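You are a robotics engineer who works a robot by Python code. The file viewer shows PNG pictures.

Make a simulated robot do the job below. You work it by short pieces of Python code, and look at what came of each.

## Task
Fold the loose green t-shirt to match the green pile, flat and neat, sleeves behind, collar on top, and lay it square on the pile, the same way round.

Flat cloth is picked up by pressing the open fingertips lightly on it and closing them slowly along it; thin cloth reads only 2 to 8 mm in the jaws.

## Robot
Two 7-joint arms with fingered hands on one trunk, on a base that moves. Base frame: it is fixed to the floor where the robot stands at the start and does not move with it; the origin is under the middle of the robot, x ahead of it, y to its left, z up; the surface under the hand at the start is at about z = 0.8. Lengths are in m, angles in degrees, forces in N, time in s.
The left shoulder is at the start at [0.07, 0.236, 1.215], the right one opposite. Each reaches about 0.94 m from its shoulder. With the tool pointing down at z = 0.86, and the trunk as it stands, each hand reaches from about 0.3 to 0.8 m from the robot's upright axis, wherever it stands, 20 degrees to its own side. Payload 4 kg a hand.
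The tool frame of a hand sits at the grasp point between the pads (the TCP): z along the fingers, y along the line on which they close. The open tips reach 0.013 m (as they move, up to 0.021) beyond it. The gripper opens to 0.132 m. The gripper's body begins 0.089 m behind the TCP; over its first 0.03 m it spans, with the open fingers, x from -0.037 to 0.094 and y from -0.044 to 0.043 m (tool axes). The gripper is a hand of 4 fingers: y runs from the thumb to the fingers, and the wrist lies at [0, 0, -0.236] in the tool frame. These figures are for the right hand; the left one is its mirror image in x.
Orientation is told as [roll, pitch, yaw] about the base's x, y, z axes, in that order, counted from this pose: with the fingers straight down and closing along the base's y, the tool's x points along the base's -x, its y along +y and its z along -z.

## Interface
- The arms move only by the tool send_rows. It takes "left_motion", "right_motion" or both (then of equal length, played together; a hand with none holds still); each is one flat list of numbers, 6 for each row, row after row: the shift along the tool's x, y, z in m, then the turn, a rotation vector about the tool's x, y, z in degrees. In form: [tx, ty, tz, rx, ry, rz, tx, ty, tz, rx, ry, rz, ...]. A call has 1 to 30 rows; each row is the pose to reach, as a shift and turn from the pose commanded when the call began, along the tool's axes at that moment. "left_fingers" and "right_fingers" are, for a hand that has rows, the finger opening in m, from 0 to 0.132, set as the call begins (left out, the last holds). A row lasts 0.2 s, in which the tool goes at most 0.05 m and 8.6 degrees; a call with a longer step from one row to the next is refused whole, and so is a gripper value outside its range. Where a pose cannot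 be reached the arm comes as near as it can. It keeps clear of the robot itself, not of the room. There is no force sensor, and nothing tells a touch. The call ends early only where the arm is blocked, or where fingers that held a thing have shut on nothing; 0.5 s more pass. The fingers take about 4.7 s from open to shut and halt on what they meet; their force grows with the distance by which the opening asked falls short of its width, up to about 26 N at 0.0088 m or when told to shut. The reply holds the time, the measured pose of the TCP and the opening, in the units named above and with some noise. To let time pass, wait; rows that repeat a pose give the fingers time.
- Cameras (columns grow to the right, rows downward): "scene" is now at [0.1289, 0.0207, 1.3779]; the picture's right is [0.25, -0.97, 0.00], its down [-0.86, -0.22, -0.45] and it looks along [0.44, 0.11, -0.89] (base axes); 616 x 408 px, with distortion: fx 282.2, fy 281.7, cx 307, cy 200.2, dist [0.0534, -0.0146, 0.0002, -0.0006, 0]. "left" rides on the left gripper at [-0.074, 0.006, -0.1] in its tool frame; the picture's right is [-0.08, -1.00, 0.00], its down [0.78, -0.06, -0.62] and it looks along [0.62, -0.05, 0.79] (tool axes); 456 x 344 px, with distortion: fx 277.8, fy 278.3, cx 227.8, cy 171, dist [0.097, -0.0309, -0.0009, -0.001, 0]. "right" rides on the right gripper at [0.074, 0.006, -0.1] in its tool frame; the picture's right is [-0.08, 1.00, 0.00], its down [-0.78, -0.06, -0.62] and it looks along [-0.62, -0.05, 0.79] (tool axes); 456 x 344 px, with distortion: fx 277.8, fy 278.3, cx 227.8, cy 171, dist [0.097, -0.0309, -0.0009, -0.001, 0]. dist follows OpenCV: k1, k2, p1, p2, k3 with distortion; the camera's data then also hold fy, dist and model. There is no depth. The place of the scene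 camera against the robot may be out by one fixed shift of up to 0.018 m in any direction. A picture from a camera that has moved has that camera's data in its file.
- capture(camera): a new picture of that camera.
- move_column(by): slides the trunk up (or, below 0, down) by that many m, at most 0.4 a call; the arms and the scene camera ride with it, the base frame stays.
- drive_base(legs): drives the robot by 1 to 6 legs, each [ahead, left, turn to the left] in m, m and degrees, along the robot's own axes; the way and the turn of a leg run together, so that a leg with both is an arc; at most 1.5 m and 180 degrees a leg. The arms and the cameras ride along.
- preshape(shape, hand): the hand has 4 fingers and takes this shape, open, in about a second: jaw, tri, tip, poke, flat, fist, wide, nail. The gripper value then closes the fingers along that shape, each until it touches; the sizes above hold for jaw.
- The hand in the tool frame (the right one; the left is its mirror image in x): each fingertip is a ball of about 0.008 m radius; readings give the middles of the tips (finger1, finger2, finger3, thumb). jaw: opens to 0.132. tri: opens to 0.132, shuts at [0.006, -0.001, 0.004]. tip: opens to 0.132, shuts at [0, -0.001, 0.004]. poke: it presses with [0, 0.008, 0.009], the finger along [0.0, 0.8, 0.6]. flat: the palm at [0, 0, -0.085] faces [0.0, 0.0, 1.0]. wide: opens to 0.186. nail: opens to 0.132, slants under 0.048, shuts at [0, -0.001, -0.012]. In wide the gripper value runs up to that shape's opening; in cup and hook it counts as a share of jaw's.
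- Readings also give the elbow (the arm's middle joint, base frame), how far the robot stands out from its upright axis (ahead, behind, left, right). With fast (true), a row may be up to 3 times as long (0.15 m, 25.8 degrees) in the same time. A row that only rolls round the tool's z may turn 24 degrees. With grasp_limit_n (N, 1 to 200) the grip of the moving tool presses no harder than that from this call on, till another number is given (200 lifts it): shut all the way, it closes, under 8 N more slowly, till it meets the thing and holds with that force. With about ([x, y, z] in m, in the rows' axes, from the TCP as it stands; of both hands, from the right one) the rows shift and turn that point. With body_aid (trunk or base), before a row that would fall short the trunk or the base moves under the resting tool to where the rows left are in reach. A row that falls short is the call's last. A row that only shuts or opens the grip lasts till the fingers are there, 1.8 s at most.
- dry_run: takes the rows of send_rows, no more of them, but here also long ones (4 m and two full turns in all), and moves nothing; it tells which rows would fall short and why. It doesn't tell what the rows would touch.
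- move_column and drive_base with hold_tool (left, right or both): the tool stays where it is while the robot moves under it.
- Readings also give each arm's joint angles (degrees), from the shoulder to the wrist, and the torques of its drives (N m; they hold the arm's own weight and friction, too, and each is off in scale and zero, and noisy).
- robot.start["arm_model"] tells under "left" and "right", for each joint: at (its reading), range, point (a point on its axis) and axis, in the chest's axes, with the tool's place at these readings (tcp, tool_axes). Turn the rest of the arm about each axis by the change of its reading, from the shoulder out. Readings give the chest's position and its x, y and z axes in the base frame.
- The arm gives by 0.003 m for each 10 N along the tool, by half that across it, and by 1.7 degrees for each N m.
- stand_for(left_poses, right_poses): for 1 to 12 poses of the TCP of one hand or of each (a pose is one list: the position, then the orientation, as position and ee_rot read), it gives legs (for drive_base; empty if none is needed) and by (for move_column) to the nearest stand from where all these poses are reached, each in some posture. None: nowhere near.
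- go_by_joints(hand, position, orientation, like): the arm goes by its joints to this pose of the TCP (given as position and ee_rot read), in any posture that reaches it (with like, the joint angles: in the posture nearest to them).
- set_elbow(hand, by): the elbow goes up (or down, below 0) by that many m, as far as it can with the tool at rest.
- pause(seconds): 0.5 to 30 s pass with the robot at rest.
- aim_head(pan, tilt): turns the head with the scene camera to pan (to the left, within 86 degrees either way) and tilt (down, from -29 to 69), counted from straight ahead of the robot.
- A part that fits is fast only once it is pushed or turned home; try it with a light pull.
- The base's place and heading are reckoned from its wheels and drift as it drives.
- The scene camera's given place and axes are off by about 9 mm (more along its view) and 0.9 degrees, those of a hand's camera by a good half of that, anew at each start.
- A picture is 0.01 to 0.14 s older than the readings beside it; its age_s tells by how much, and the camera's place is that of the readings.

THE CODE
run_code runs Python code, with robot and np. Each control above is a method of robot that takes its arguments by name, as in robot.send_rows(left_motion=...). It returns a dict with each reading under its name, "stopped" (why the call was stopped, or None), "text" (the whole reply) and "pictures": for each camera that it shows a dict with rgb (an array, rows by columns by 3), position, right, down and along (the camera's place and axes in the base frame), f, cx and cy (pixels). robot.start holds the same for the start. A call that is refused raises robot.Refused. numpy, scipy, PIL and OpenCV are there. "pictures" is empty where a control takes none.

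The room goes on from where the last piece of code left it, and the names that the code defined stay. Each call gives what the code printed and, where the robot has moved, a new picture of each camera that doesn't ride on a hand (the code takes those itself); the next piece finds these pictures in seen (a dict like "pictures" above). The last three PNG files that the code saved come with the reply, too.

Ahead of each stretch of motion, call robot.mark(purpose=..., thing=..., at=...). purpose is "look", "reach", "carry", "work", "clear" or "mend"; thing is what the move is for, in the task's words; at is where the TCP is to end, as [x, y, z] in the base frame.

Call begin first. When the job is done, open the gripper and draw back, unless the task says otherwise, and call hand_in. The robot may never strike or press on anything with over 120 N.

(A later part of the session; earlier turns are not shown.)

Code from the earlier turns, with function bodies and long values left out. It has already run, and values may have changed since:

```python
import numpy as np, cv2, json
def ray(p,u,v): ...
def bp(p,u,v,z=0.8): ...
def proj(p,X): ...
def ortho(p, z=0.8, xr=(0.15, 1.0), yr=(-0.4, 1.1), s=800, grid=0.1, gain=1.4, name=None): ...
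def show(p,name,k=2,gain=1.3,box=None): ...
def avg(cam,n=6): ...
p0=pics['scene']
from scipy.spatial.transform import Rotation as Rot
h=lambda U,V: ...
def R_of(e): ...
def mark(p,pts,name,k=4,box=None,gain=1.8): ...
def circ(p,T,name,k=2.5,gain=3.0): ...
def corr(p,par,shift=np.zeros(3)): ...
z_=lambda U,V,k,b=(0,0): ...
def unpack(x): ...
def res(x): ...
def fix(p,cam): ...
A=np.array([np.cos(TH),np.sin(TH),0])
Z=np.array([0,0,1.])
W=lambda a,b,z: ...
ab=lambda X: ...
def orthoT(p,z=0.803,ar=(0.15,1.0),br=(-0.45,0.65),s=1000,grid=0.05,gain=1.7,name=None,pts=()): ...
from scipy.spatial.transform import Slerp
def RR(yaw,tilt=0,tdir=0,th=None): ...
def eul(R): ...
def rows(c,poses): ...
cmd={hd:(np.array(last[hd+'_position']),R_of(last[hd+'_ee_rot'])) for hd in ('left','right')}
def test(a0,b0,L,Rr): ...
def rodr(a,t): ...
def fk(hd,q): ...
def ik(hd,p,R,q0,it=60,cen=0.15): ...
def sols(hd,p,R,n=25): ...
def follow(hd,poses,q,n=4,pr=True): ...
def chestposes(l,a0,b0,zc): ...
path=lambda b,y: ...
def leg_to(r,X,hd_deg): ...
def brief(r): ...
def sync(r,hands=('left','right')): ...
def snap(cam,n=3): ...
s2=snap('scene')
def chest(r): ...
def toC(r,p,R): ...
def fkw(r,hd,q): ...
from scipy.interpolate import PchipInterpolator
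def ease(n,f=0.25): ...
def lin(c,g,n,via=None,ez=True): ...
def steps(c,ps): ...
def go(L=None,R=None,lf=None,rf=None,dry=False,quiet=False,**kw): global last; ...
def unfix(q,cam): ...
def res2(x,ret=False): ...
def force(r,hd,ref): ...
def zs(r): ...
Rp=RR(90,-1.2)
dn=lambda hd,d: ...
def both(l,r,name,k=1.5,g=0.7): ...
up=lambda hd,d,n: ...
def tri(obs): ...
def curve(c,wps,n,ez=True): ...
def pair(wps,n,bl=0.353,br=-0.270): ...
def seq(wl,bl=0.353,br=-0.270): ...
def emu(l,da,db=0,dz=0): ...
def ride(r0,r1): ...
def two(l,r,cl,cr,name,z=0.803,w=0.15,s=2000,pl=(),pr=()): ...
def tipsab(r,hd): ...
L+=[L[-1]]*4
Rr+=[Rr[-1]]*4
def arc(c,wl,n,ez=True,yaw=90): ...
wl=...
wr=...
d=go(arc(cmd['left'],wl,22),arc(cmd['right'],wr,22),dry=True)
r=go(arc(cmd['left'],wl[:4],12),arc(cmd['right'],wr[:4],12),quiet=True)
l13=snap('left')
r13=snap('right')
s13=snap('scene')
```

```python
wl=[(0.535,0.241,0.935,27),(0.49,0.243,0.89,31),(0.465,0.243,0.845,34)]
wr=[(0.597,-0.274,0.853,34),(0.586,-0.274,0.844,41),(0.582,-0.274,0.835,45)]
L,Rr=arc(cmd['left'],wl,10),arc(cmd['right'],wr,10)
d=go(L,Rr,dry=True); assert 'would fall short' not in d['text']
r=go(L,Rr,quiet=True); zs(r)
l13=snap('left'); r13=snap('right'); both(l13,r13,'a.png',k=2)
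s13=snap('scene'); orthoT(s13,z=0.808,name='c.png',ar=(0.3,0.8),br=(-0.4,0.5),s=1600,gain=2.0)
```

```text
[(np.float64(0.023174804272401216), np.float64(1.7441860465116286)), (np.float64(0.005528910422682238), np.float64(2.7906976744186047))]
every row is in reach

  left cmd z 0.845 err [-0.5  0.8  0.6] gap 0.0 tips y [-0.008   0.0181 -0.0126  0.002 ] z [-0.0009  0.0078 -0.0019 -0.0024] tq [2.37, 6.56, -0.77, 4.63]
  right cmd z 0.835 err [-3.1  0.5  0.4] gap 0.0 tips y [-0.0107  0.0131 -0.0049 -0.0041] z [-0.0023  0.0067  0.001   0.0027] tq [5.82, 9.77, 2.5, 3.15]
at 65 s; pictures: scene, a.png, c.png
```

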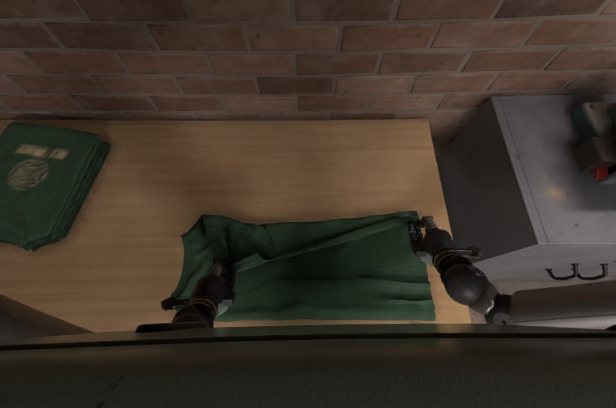

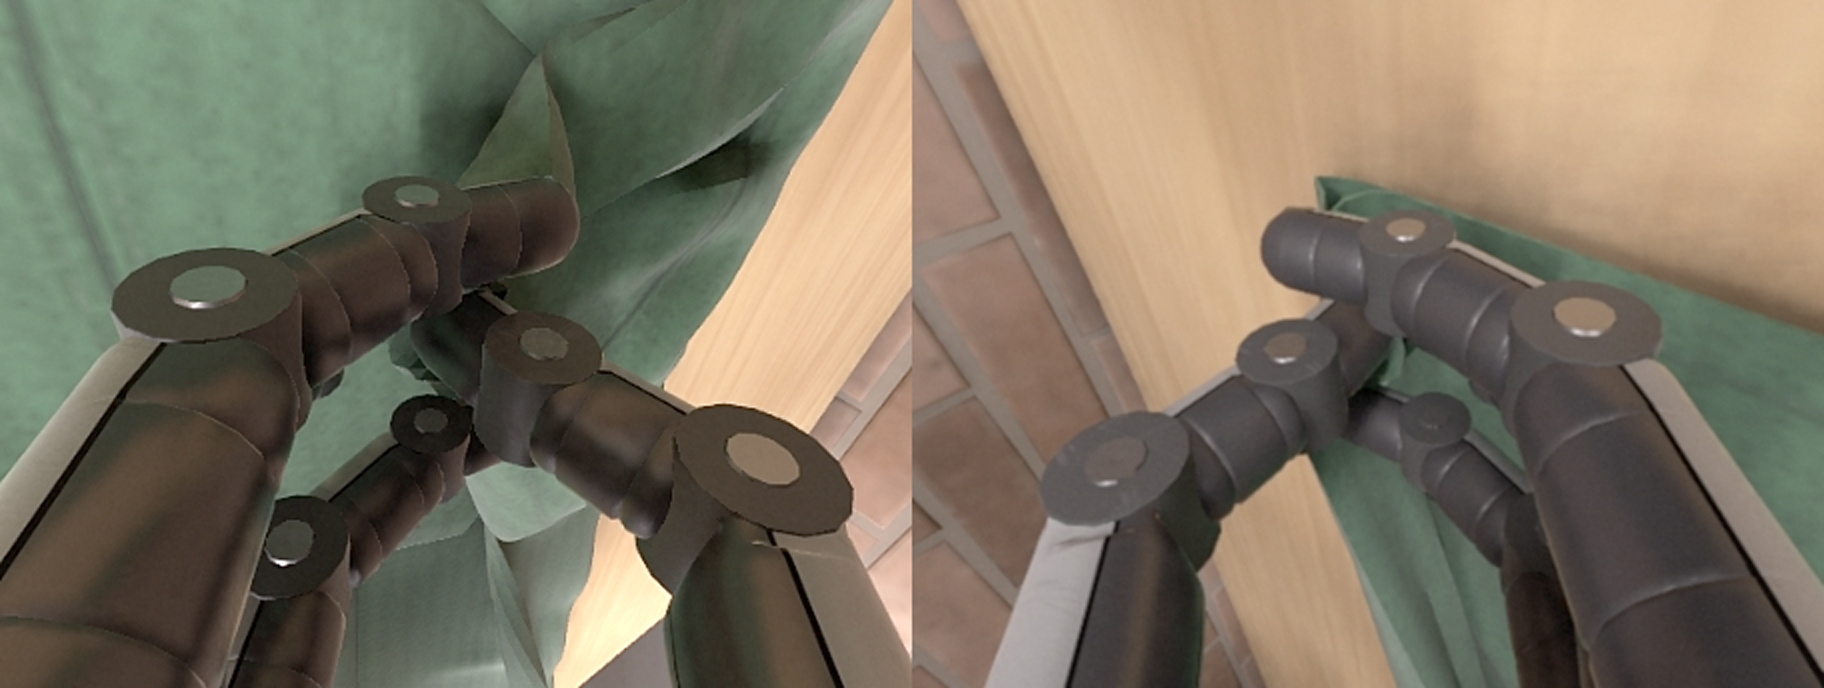

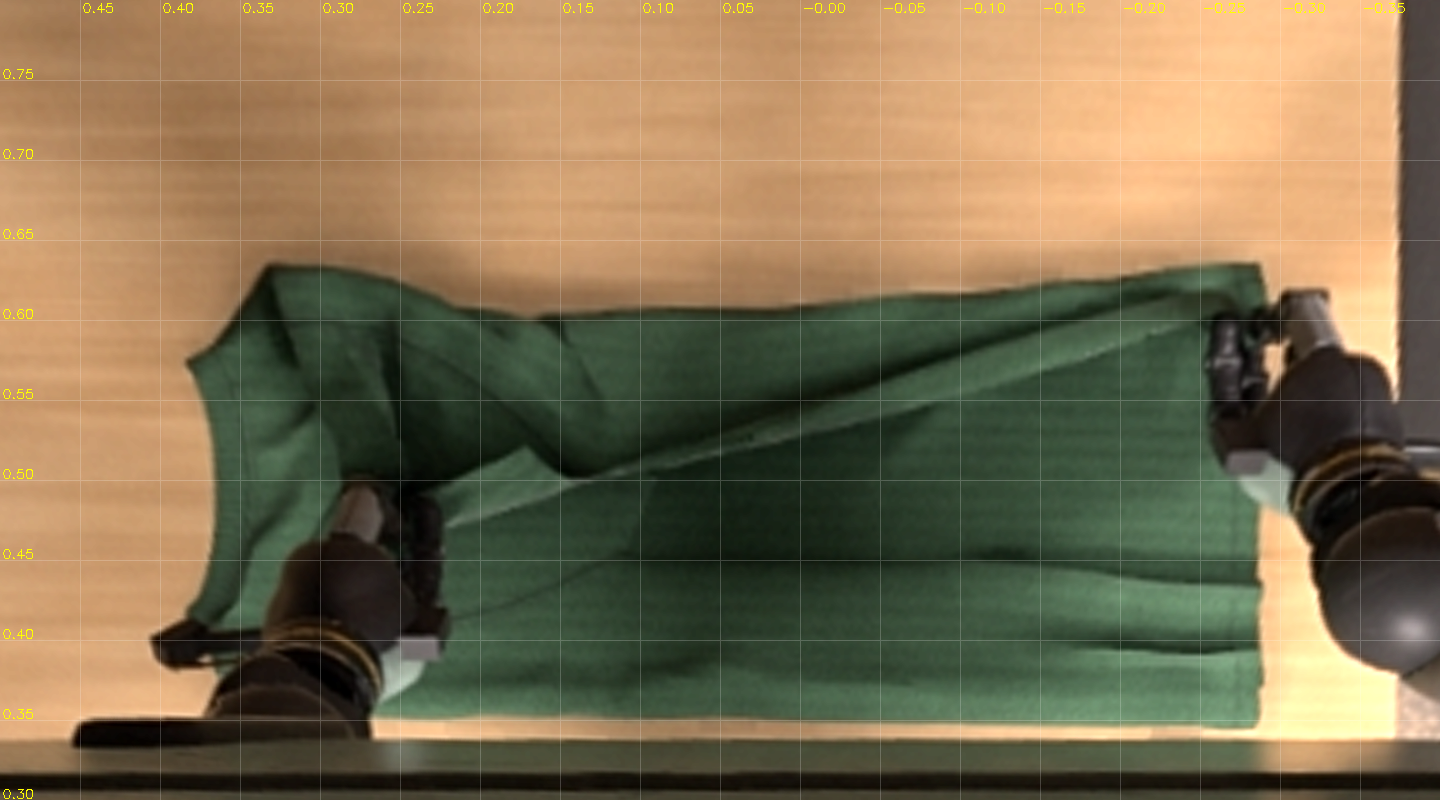

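```python
L=lin(cmd['left'],(W(0.466,0.230,0.837),RR(90,34)),4); Rr=lin(cmd['right'],(W(0.570,-0.272,0.834),RR(90,45)),4)
r=go(L,Rr,quiet=True)
robot.mark(purpose='clear',thing='loose green t-shirt',at=W(0.46,0.25,0.90).tolist())
L=[(W(0.466-0.001*i,0.230,0.837+0.0013*i),RR(90,34)) for i in range(1,9)]+[(W(*q[:3]),RR(90,q[3])) for q in [(0.455,0.231,0.853,33),(0.451,0.234,0.863,31),(0.449,0.24,0.877,28),(0.45,0.25,0.892,24),(0.453,0.262,0.902,20)]]
Rr=[(W(0.570-0.0015*i,-0.272,0.834+0.0018*i),RR(90,45)) for i in range(1,9)]+[(W(*q[:3]),RR(90,q[3])) for q in [(0.552,-0.272,0.854,44),(0.545,-0.272,0.863,41),(0.54,-0.274,0.876,36),(0.538,-0.277,0.89,30),(0.538,-0.28,0.90,25)]]
d=go(L,Rr,dry=True); assert 'would fall short' not in d['text']
r=go(L,Rr,0.045,0.045,quiet=True); zs(r)
l13=snap('left'); r13=snap('right'); both(l13,r13,'a.png',k=2)
s13=snap('scene'); orthoT(s13,z=0.808,name='c.png',ar=(0.3,0.8),br=(-0.4,0.5),s=1600,gain=2.0)
```

```text
[(np.float64(0.018055470085267804), np.float64(4.000000000000001)), (np.float64(0.014456832294800976), np.float64(6.000000000000003))]
every row is in reach

  left cmd z 0.902 err [ 0.2  2.1 -0.5] gap 0.0449 tips y [ 0.0311  0.0313  0.0307 -0.0323] z [0.005  0.0052 0.0049 0.0041] tq [2.0, 7.51, 1.47, 6.89]
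  right cmd z 0.9 err [-1.9  0.3  1.3] gap 0.0453 tips y [ 0.0316  0.0313  0.0298 -0.0323] z [0.0048 0.0047 0.0053 0.0043] tq [5.71, 7.61, 2.85, 5.34]
at 69 s; pictures: scene, a.png, c.png
```

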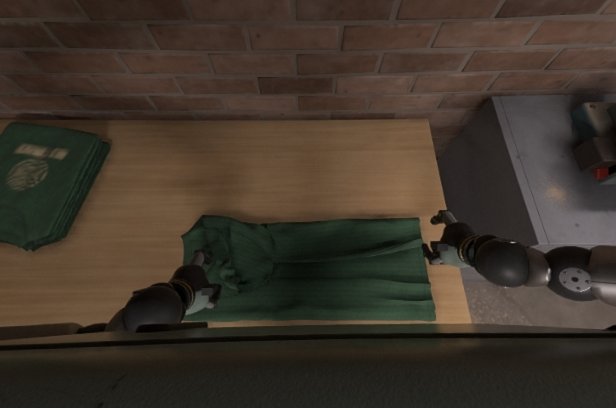

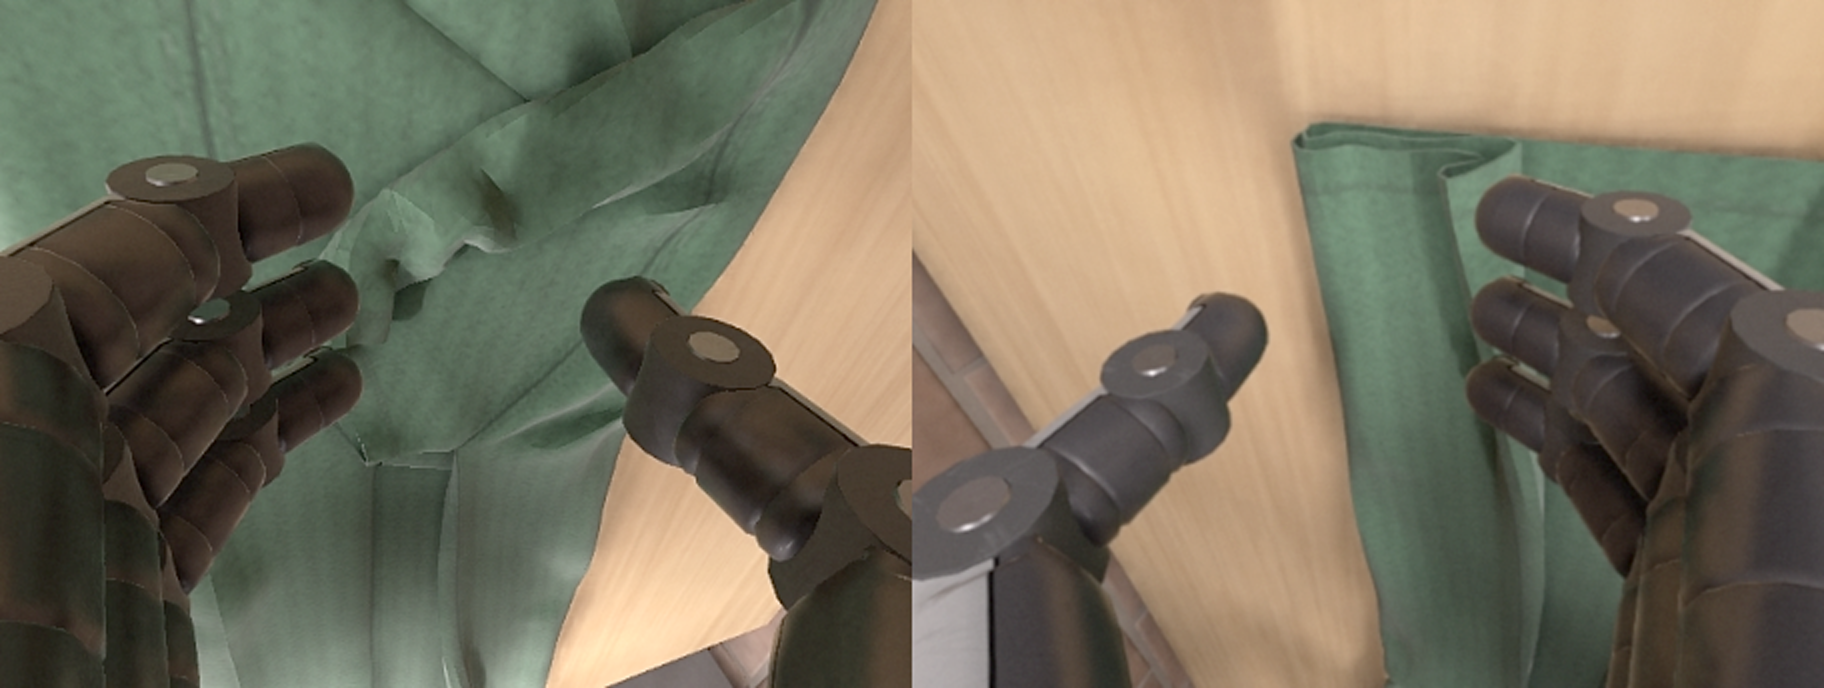

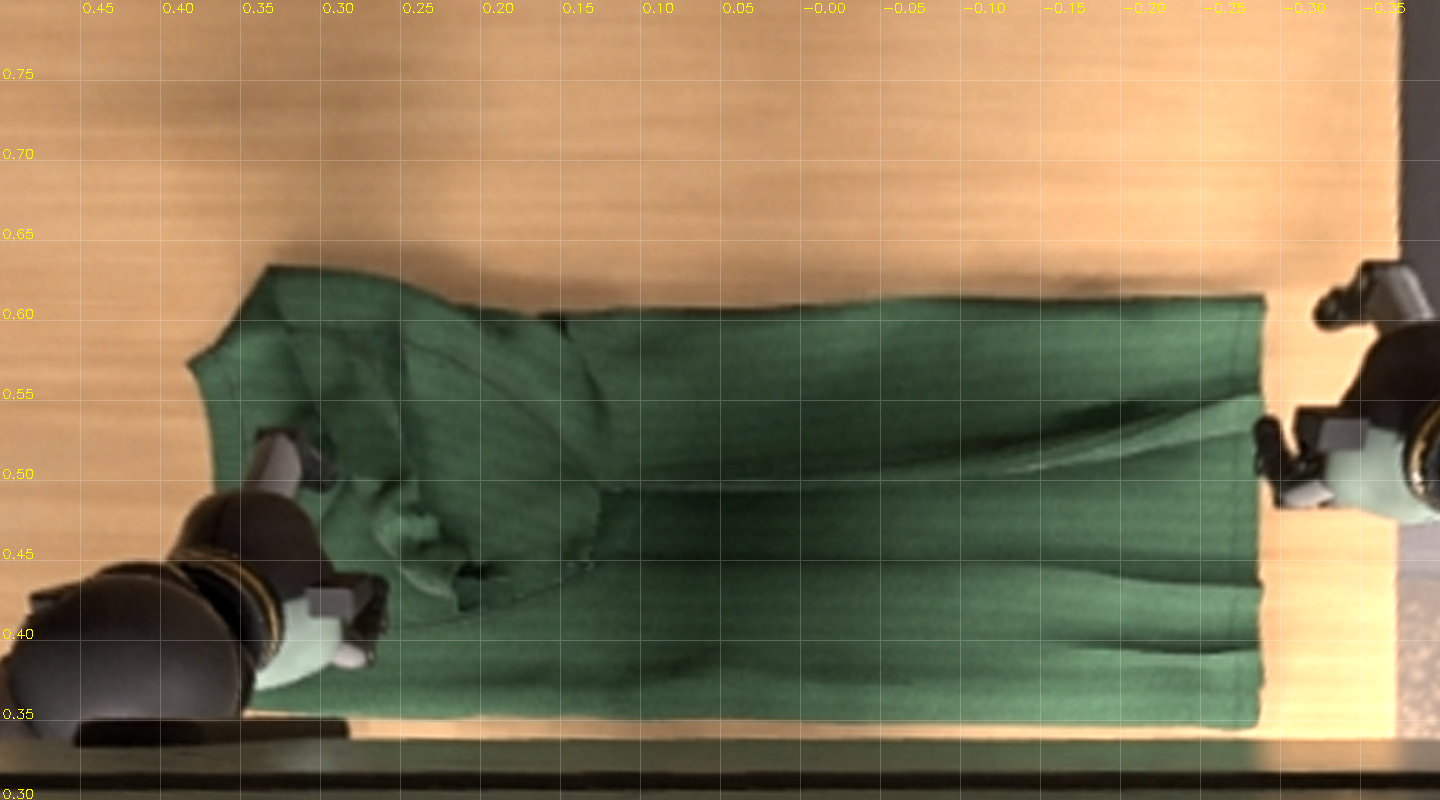

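```python
show(l13,'b.png',k=5,gain=2.2,box=(150,0,400,200))
robot.mark(purpose='mend',thing='loose green t-shirt (smooth the collar end)',at=W(0.518,0.36,0.812).tolist())
L=lin(cmd['left'],(W(0.518,0.362,0.85),Rp),11,via=W(0.49,0.34,0.90))
d=go(L,None,dry=True); assert 'would fall short' not in d['text']
r=go(L,None,0.11,quiet=True); zs(r); ref=r
l14=snap('left'); show(l14,'a.png',k=2.5,gain=2.0)
s14=snap('scene'); orthoT(s14,z=0.808,name='c.png',ar=(0.3,0.7),br=(0.0,0.5),s=2600,gain=2.2,pts=tipsab(r,'left'))
```

```text
[(np.float64(0.016329173555892862), np.float64(2.2423076923076963))]
every row is in reach

  left cmd z 0.85 err [0.4 1.  0.4] gap 0.1104 tips y [ 0.0639  0.063   0.0626 -0.0639] z [0.0064 0.0056 0.005  0.0039] tq [7.2, 8.1, 5.22, 4.1]
  right cmd z 0.9 err [-2.1  0.2  0.9] gap 0.0453 tips y [ 0.0301  0.0313  0.0298 -0.0323] z [0.0052 0.0047 0.0053 0.0043] tq [4.7, 8.79, 3.13, 5.94]
at 72 s; pictures: scene, b.png, a.png, c.png
```

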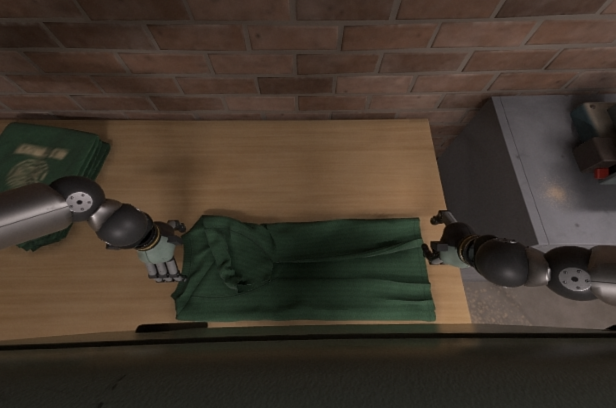

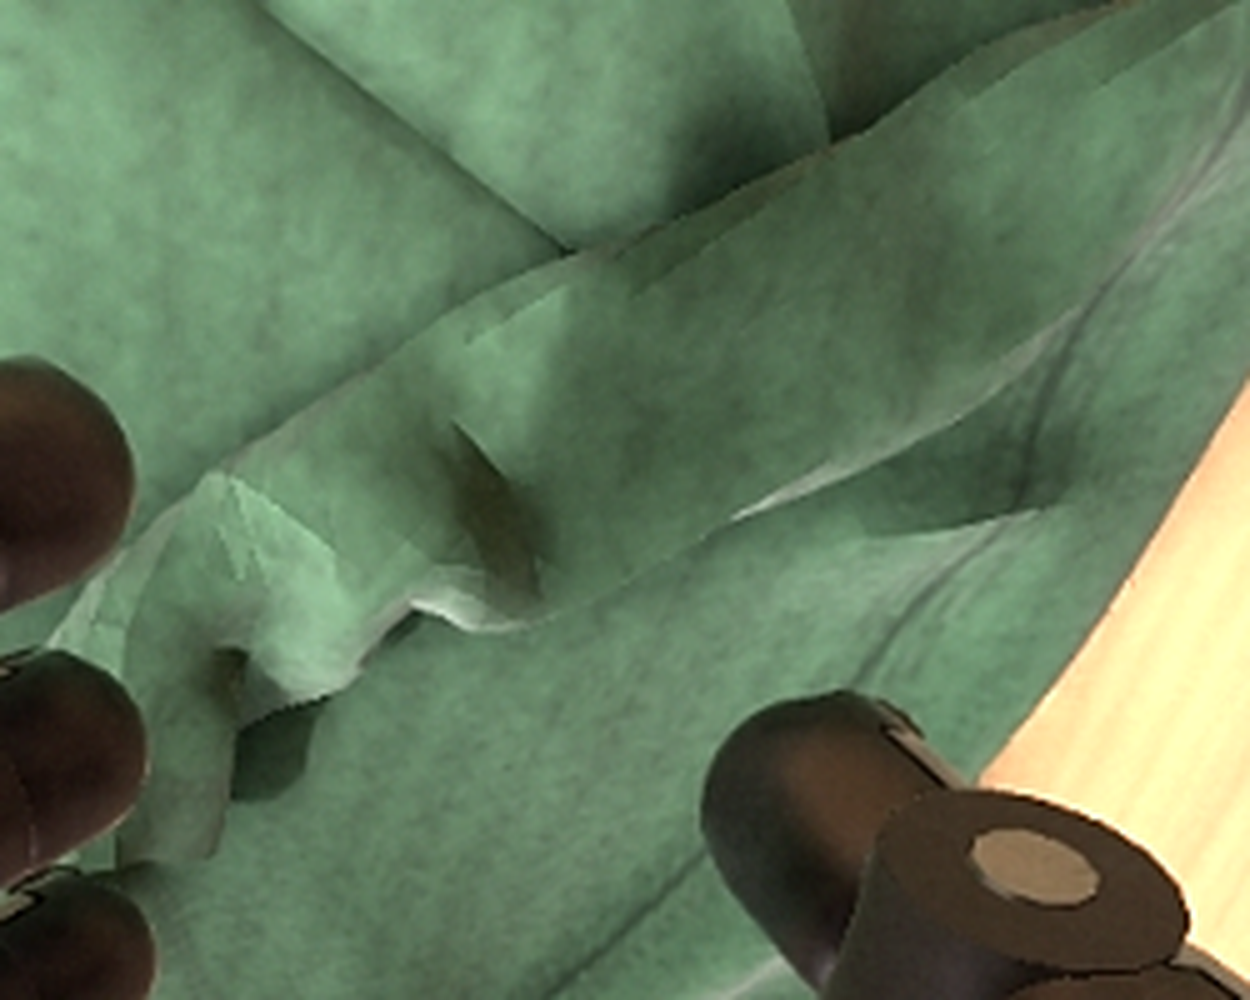

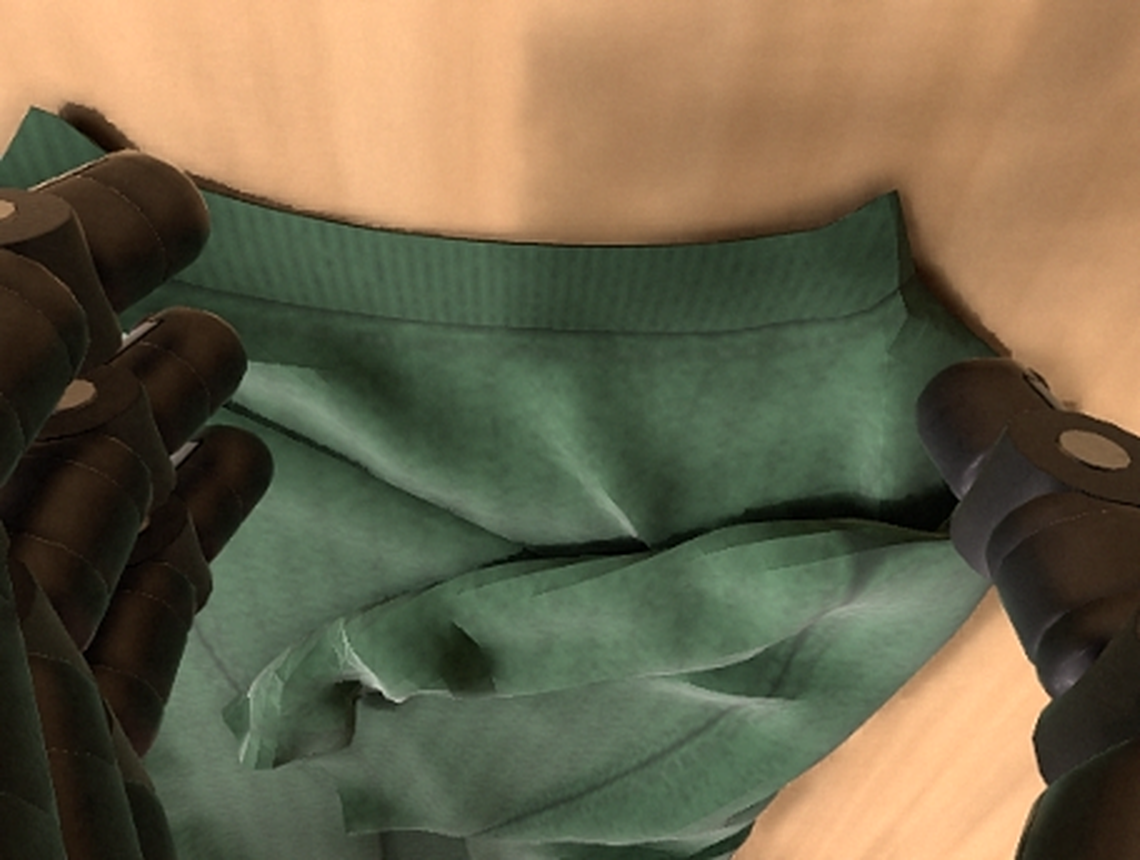

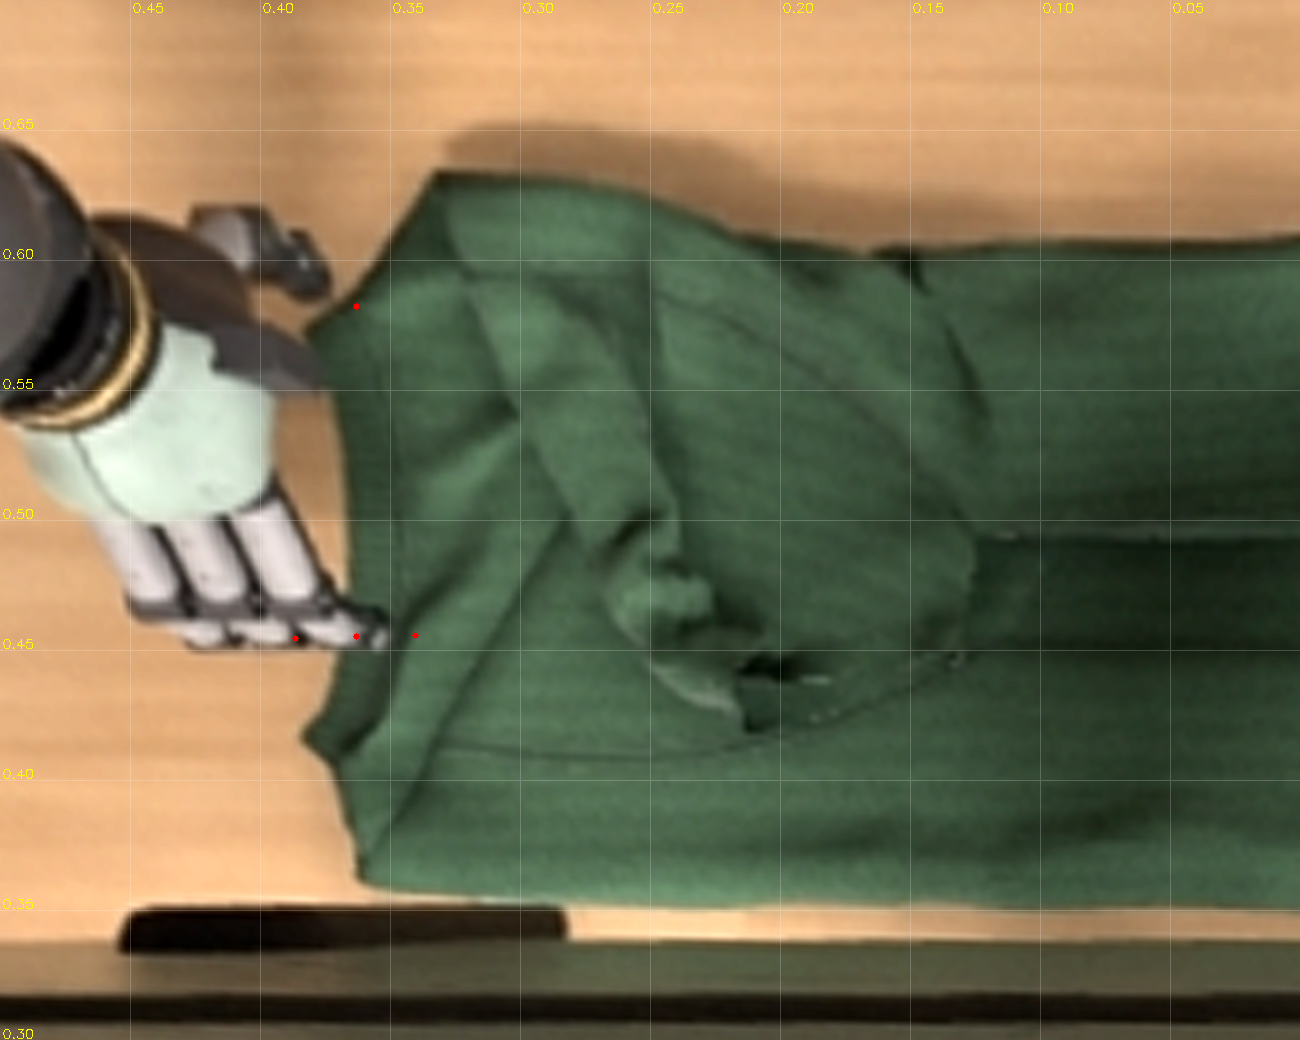

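```python
Rq=RR(90,-0.8)
r=go(lin(cmd['left'],(W(0.517,0.354,0.8115),Rq),5),None,quiet=True); zs(r)
r=go(lin(cmd['left'],(W(0.515,0.404,0.8115),Rq),8),None,quiet=True); zs(r)
l14=snap('left'); show(l14,'a.png',k=2.5,gain=2.0)
s14=snap('scene'); orthoT(s14,z=0.808,name='c.png',ar=(0.3,0.8),br=(-0.4,0.5),s=1600,gain=2.0)
```

```text
left cmd z 0.8115 err [0.3 1.3 2. ] gap 0.1104 tips y [ 0.0639  0.063   0.0631 -0.0639] z [0.0064 0.0056 0.0053 0.0039] tq [6.04, 7.13, 3.72, 3.48]
  right cmd z 0.9 err [-2.6 -0.1  0.7] gap 0.0453 tips y [ 0.0301  0.0313  0.0298 -0.0323] z [0.0052 0.0047 0.0053 0.0043] tq [5.79, 7.69, 3.61, 4.8]
  left cmd z 0.8115 err [ 1.1 -0.7  1.9] gap 0.1083 tips y [ 0.0639  0.0633  0.0615 -0.0641] z [0.0064 0.0055 0.0053 0.0025] tq [5.18, 10.12, 3.68, 2.41]
  right cmd z 0.9 err [-2.2 -0.1  0.8] gap 0.0453 tips y [ 0.0301  0.0313  0.0298 -0.0323] z [0.0052 0.0047 0.0053 0.0043] tq [5.81, 8.87, 3.88, 5.26]
at 75 s; pictures: scene, a.png, c.png
```

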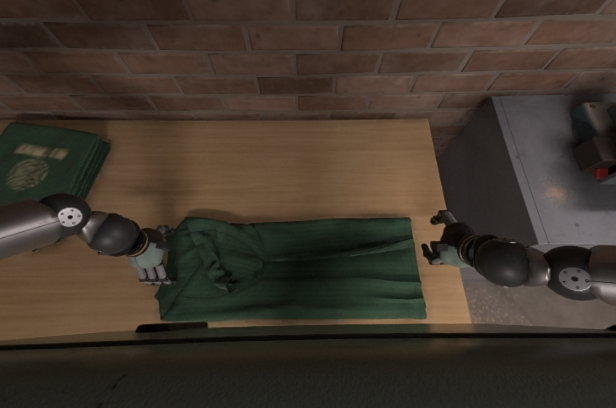

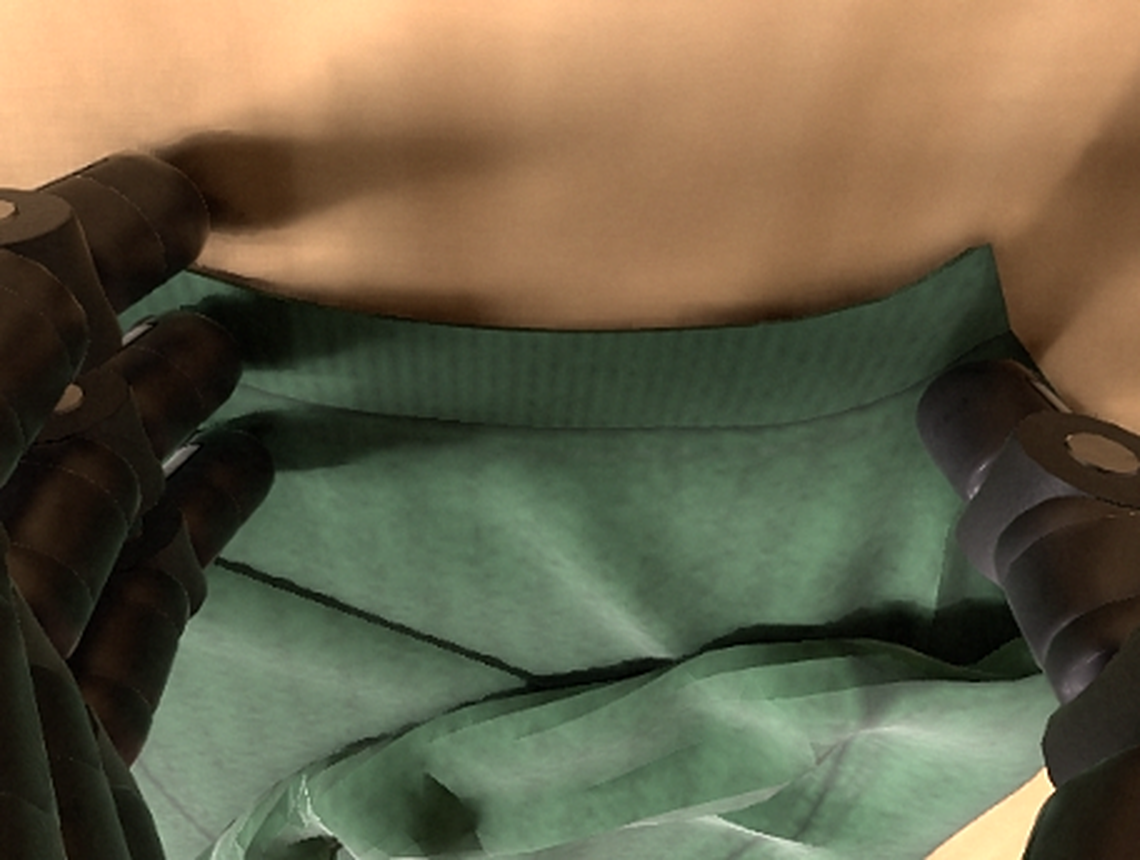

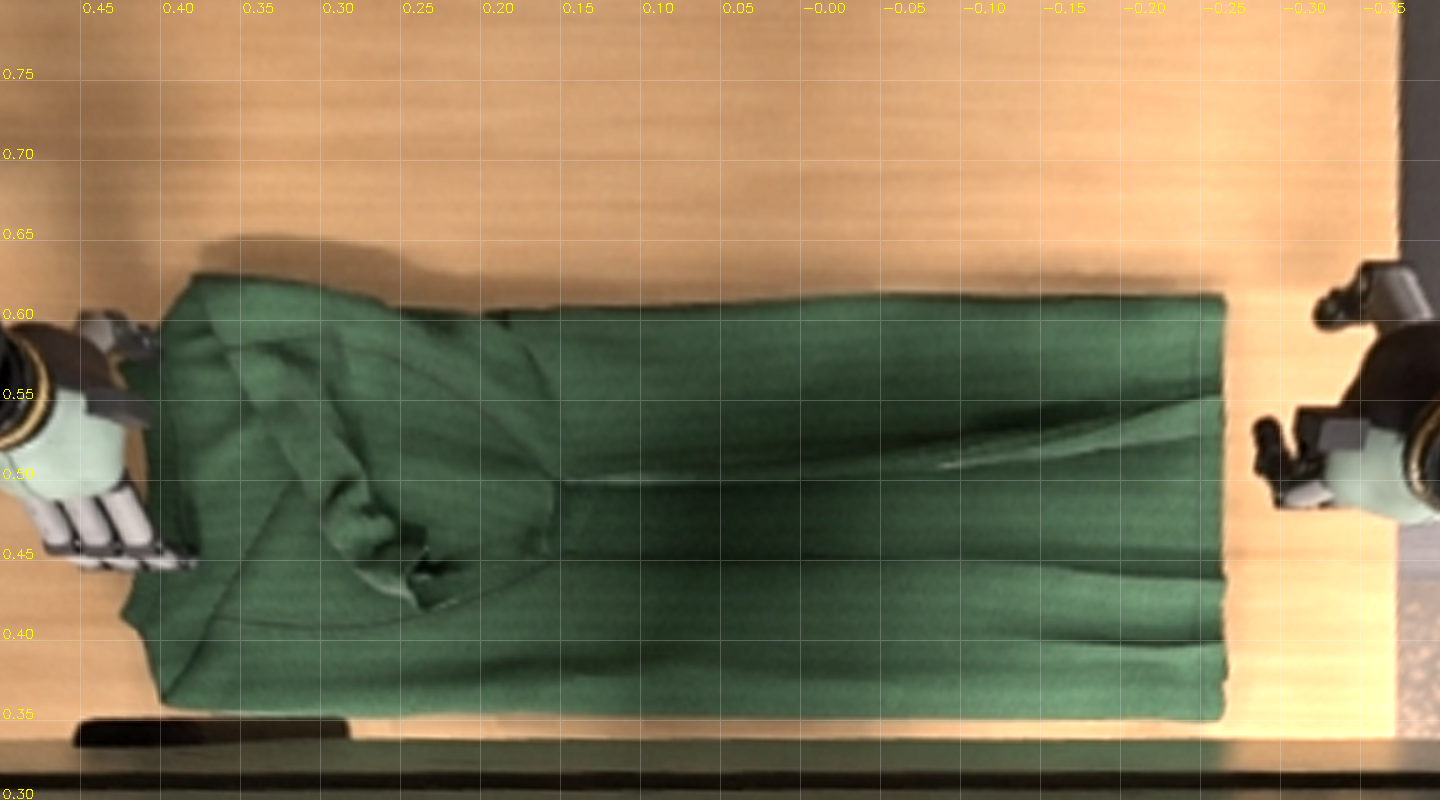

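```python
robot.mark(purpose='mend',thing='loose green t-shirt (curled sleeve tip)',at=W(0.47,0.33,0.87).tolist())
r=go(lin(cmd['left'],(W(0.485,0.35,0.87),Rp),8,via=W(0.515,0.405,0.865)),None,0.07,quiet=True); zs(r)
l15=snap('left',5); show(l15,'a.png',k=3,gain=2.2)
s15=snap('scene',6); show(s15,'b.png',k=10,gain=2.4,box=(150,205,290,325))
```

```text
left cmd z 0.87 err [0.4 1.  0.6] gap 0.0697 tips y [ 0.0421  0.0431  0.0427 -0.0442] z [0.0056 0.0041 0.0044 0.0041] tq [5.76, 8.72, 4.55, 4.03]
  right cmd z 0.9 err [-2.2  0.1  0.9] gap 0.0453 tips y [ 0.0301  0.0313  0.0298 -0.0323] z [0.0052 0.0047 0.0053 0.0043] tq [6.25, 7.61, 3.37, 5.29]
at 77 s; pictures: scene, a.png, b.png
```

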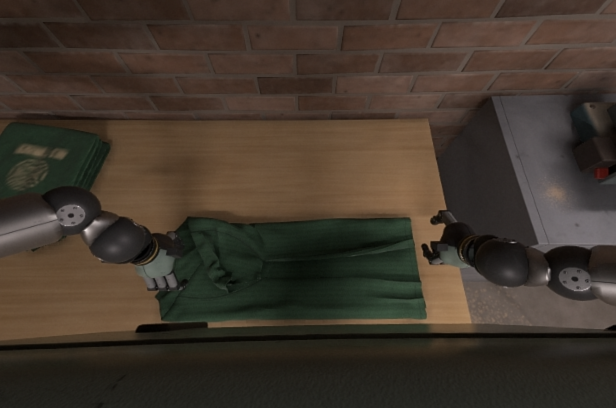

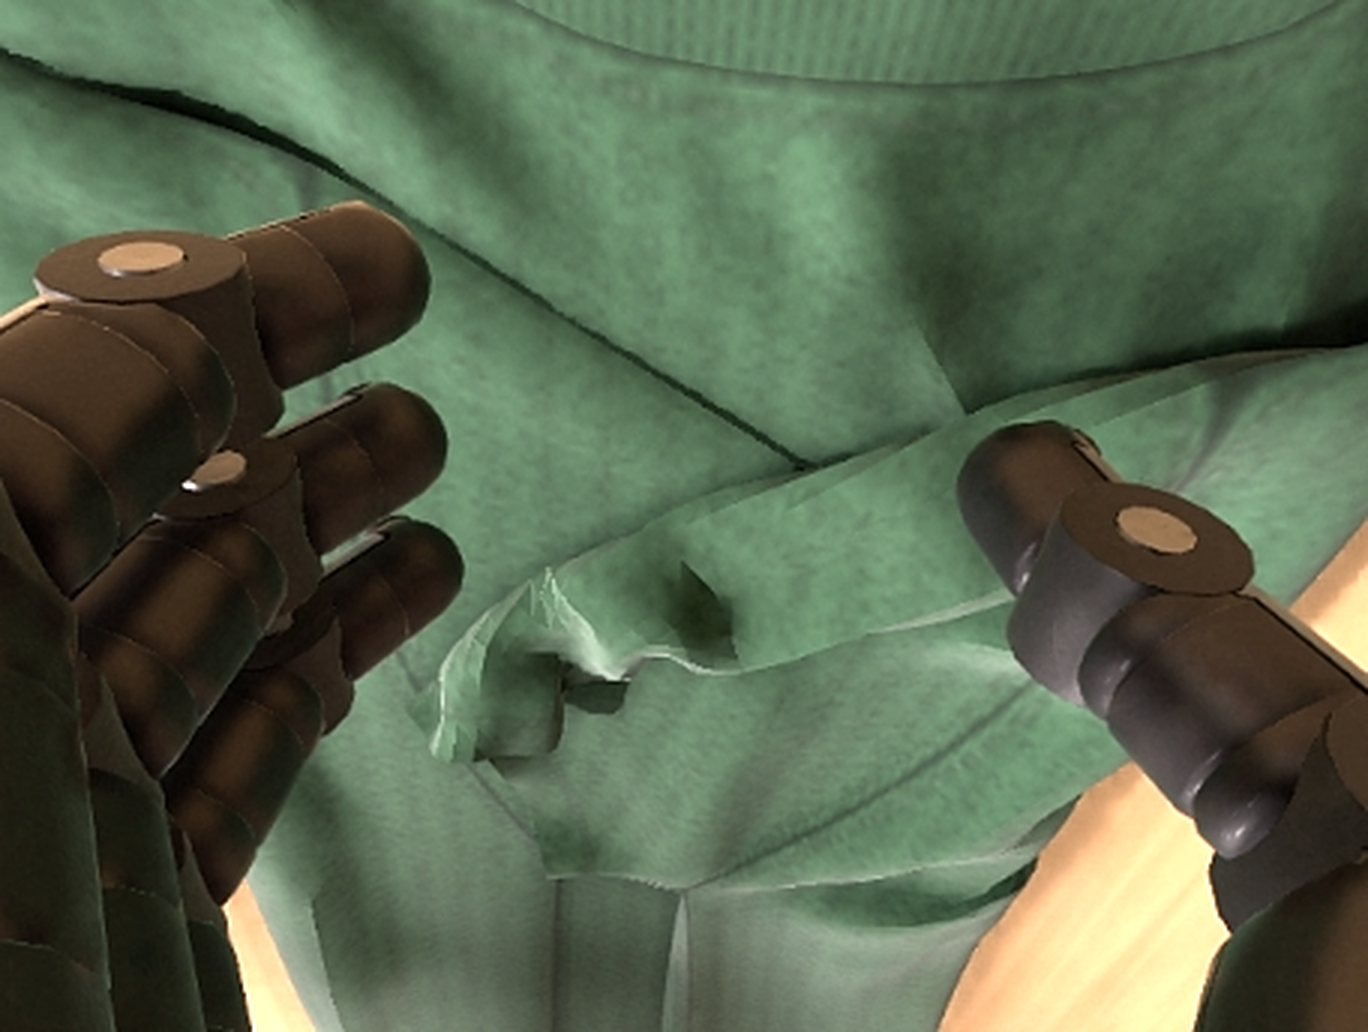

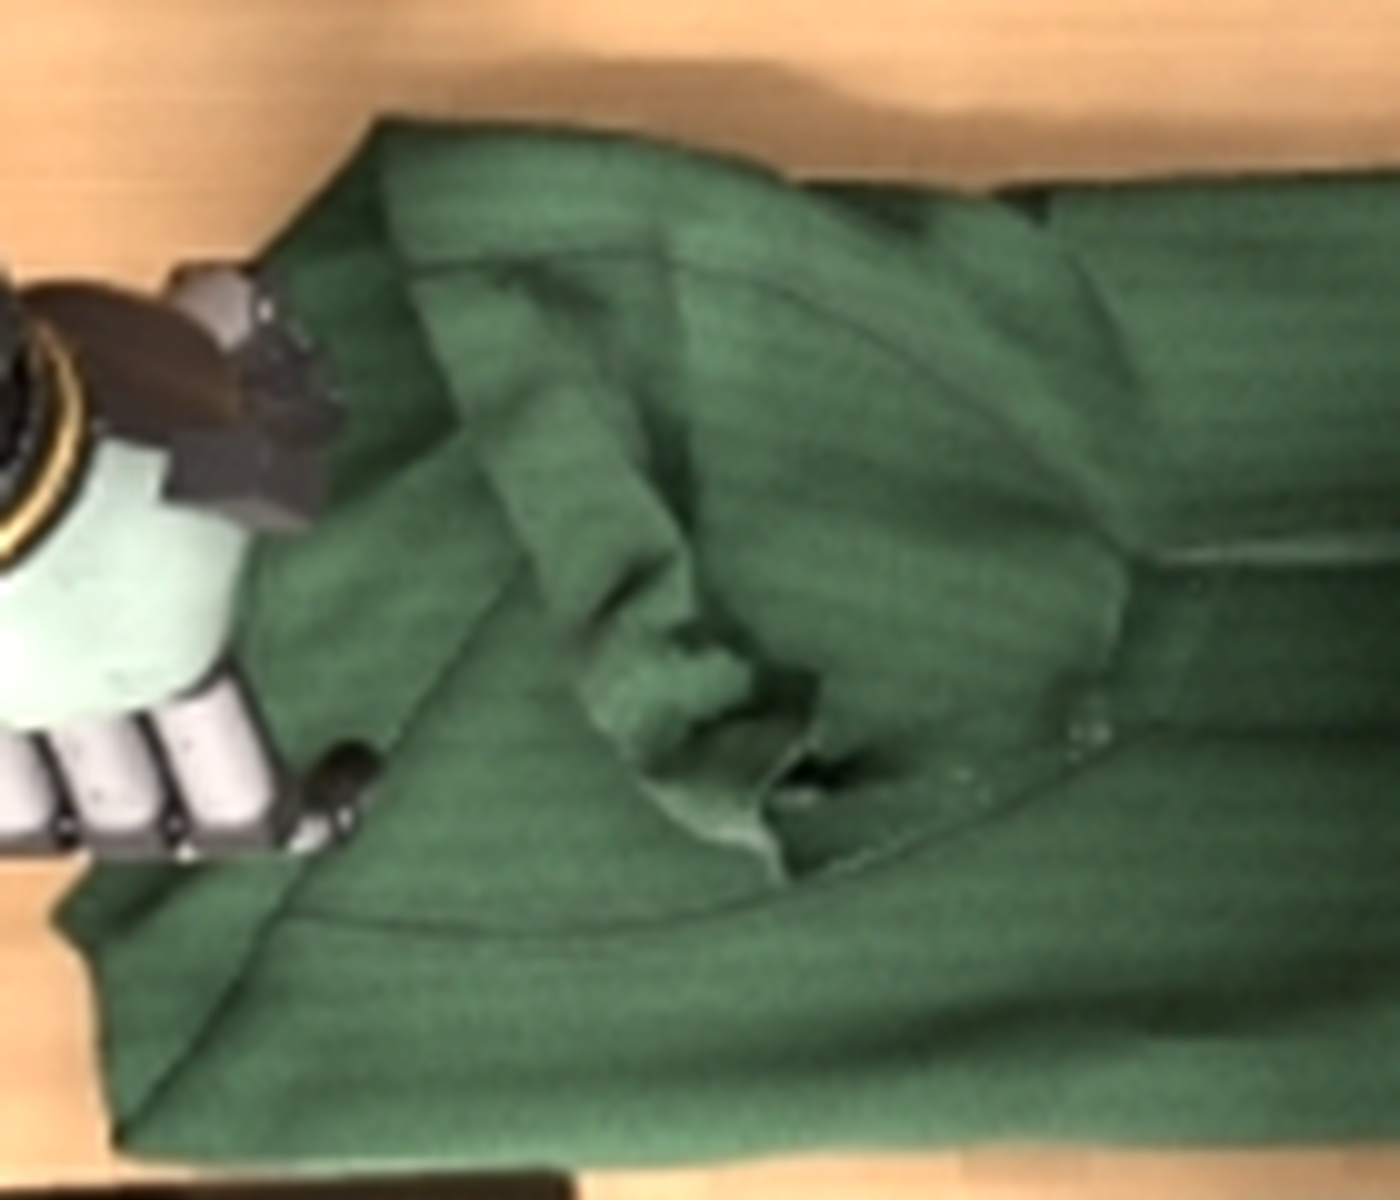

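```python
S=lambda U,V:(s15,z_(U,V,10,(150,205))); L5=lambda U,V:(l15,z_(U,V,3)); L4=lambda U,V:(l14,z_(U,V,2.5))
print('peak',tri([L5(548,570),L4(305,778)]))
print('dimple',tri([L5(683,563),L4(428,775)]),tri([L5(683,563),S(590,625)]))
print('dimple2',tri([L5(735,665),S(680,560)]))
print('seam top',tri([L5(1240,375),L4(865,700)]),tri([L5(1240,375),S(412,272)]))
print('armpit',tri([L5(688,890),S(1140,560)]))
print('lower corner',tri([L5(548,880),S(1100,745)]))
print('tip',tri([L5(440,755),S(770,830)]),tri([L5(415,715),S(785,878)]))
print('curl',tri([L5(605,675),S(750,680)]),tri([L5(558,745),S(815,745)]))
print('seam1 top',tri([L5(305,165),S(285,912)]))
```

```text
peak (array([0.456, 0.285, 0.818]), [0.0004, 0.0004])
dimple (array([0.487, 0.291, 0.82 ]), [0.0004, 0.0004]) (array([0.485, 0.292, 0.82 ]), [0.0016, 0.0016])
dimple2 (array([0.499, 0.268, 0.828]), [0.0012, 0.0012])
seam top (array([0.573, 0.354, 0.833]), [0.0013, 0.0013]) (array([0.579, 0.35 , 0.826]), [0.0004, 0.0004])
armpit (array([0.498, 0.148, 0.819]), [0.0008, 0.0008])
lower corner (array([0.451, 0.156, 0.822]), [0.0022, 0.0022])
tip (array([0.429, 0.236, 0.834]), [0.0007, 0.0007]) (array([0.419, 0.234, 0.822]), [0.0011, 0.0011])
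curl (array([0.469, 0.249, 0.817]), [0.0005, 0.0005]) (array([0.454, 0.229, 0.824]), [0.0037, 0.0037])
seam1 top (array([0.414, 0.366, 0.806]), [0.0006, 0.0006])
at 77 s; pictures: none, as the robot has not moved
```

```python
show(p0,'a.png',k=7,gain=2.2,box=(0,235,180,335))
show(p0,'b.png',k=7,gain=2.2,box=(340,270,520,345))
show(s2,'c.png',k=5,gain=2.2,box=(0,370,280,408))
```

```text
at 77 s; pictures: a.png, b.png, c.png
```

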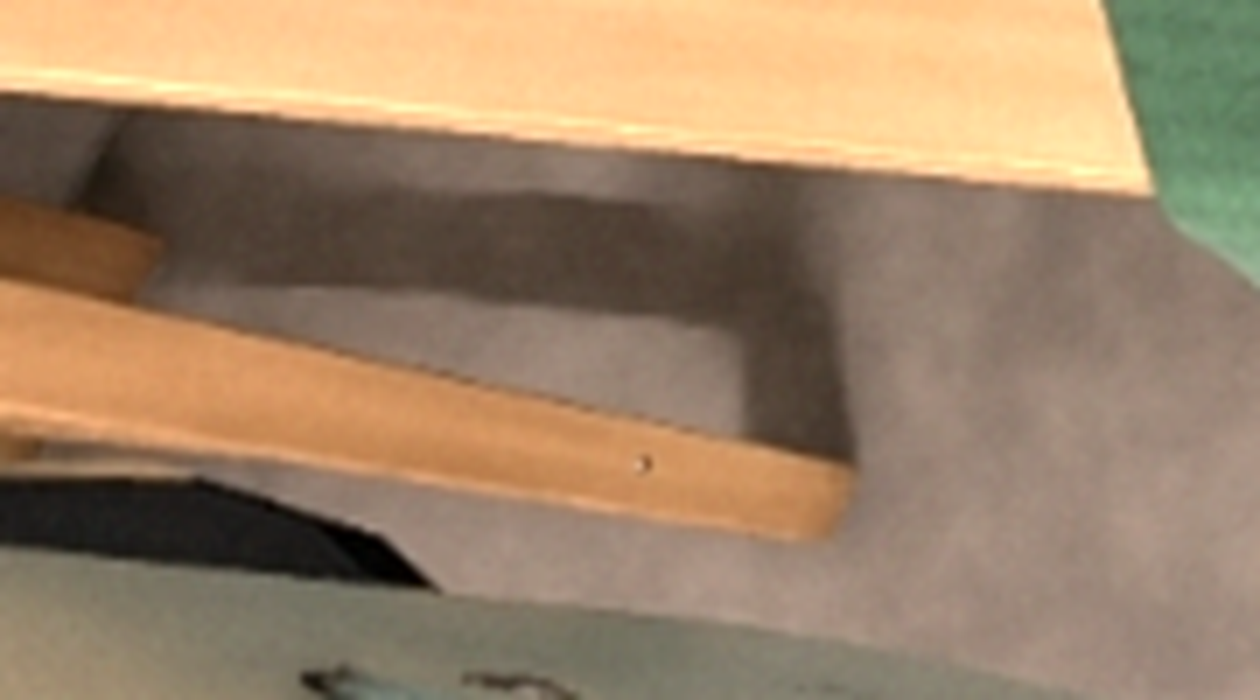

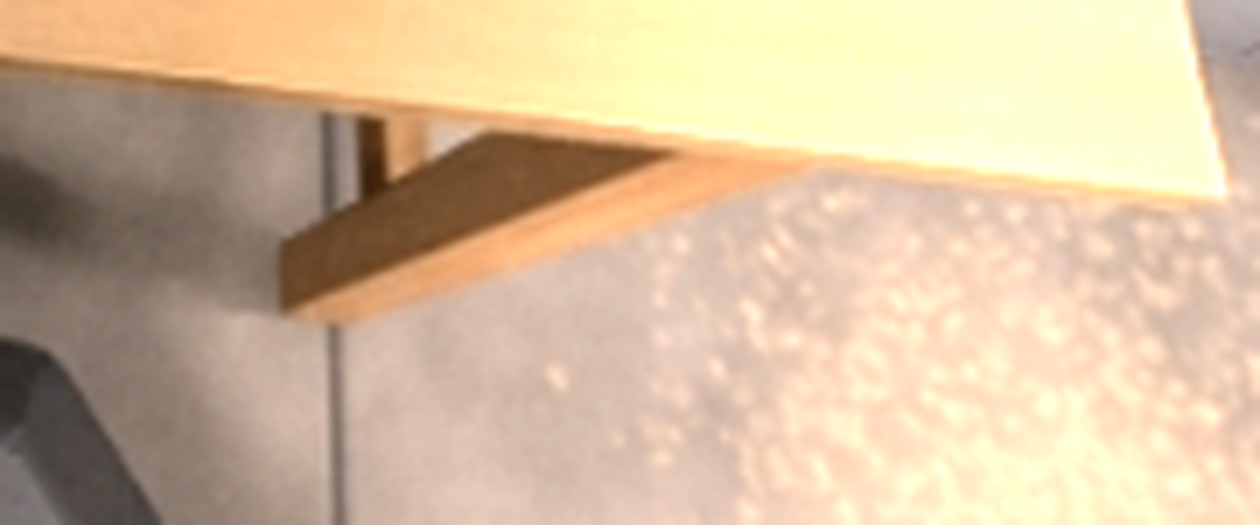

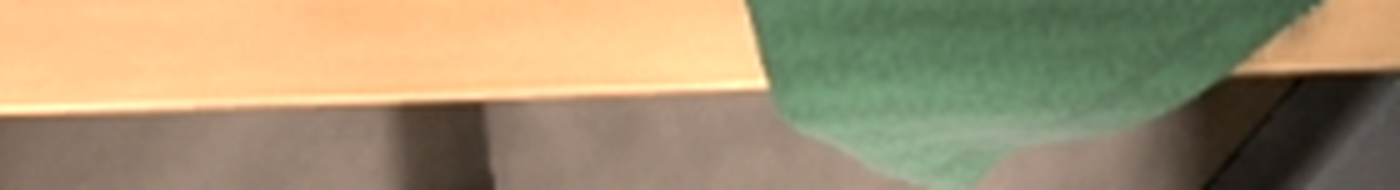

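```python
robot.mark(purpose='look',thing='the way to the green pile',at=cmd['left'][0].tolist())
r=robot.aim_head(pan=78,tilt=28); last=r
s16=snap('scene',4); show(s16,'a.png',k=2,gain=1.7)
print(ab(s16['position']),r['stands out'],ab(np.array(r['left_elbow'])))
```

```text
[0.30344804 0.17913458 1.67036597] [0.37, 0.29, 0.62, 0.64] [0.3720644  0.58744539 1.3072    ]
at 79 s; pictures: scene, a.png
```

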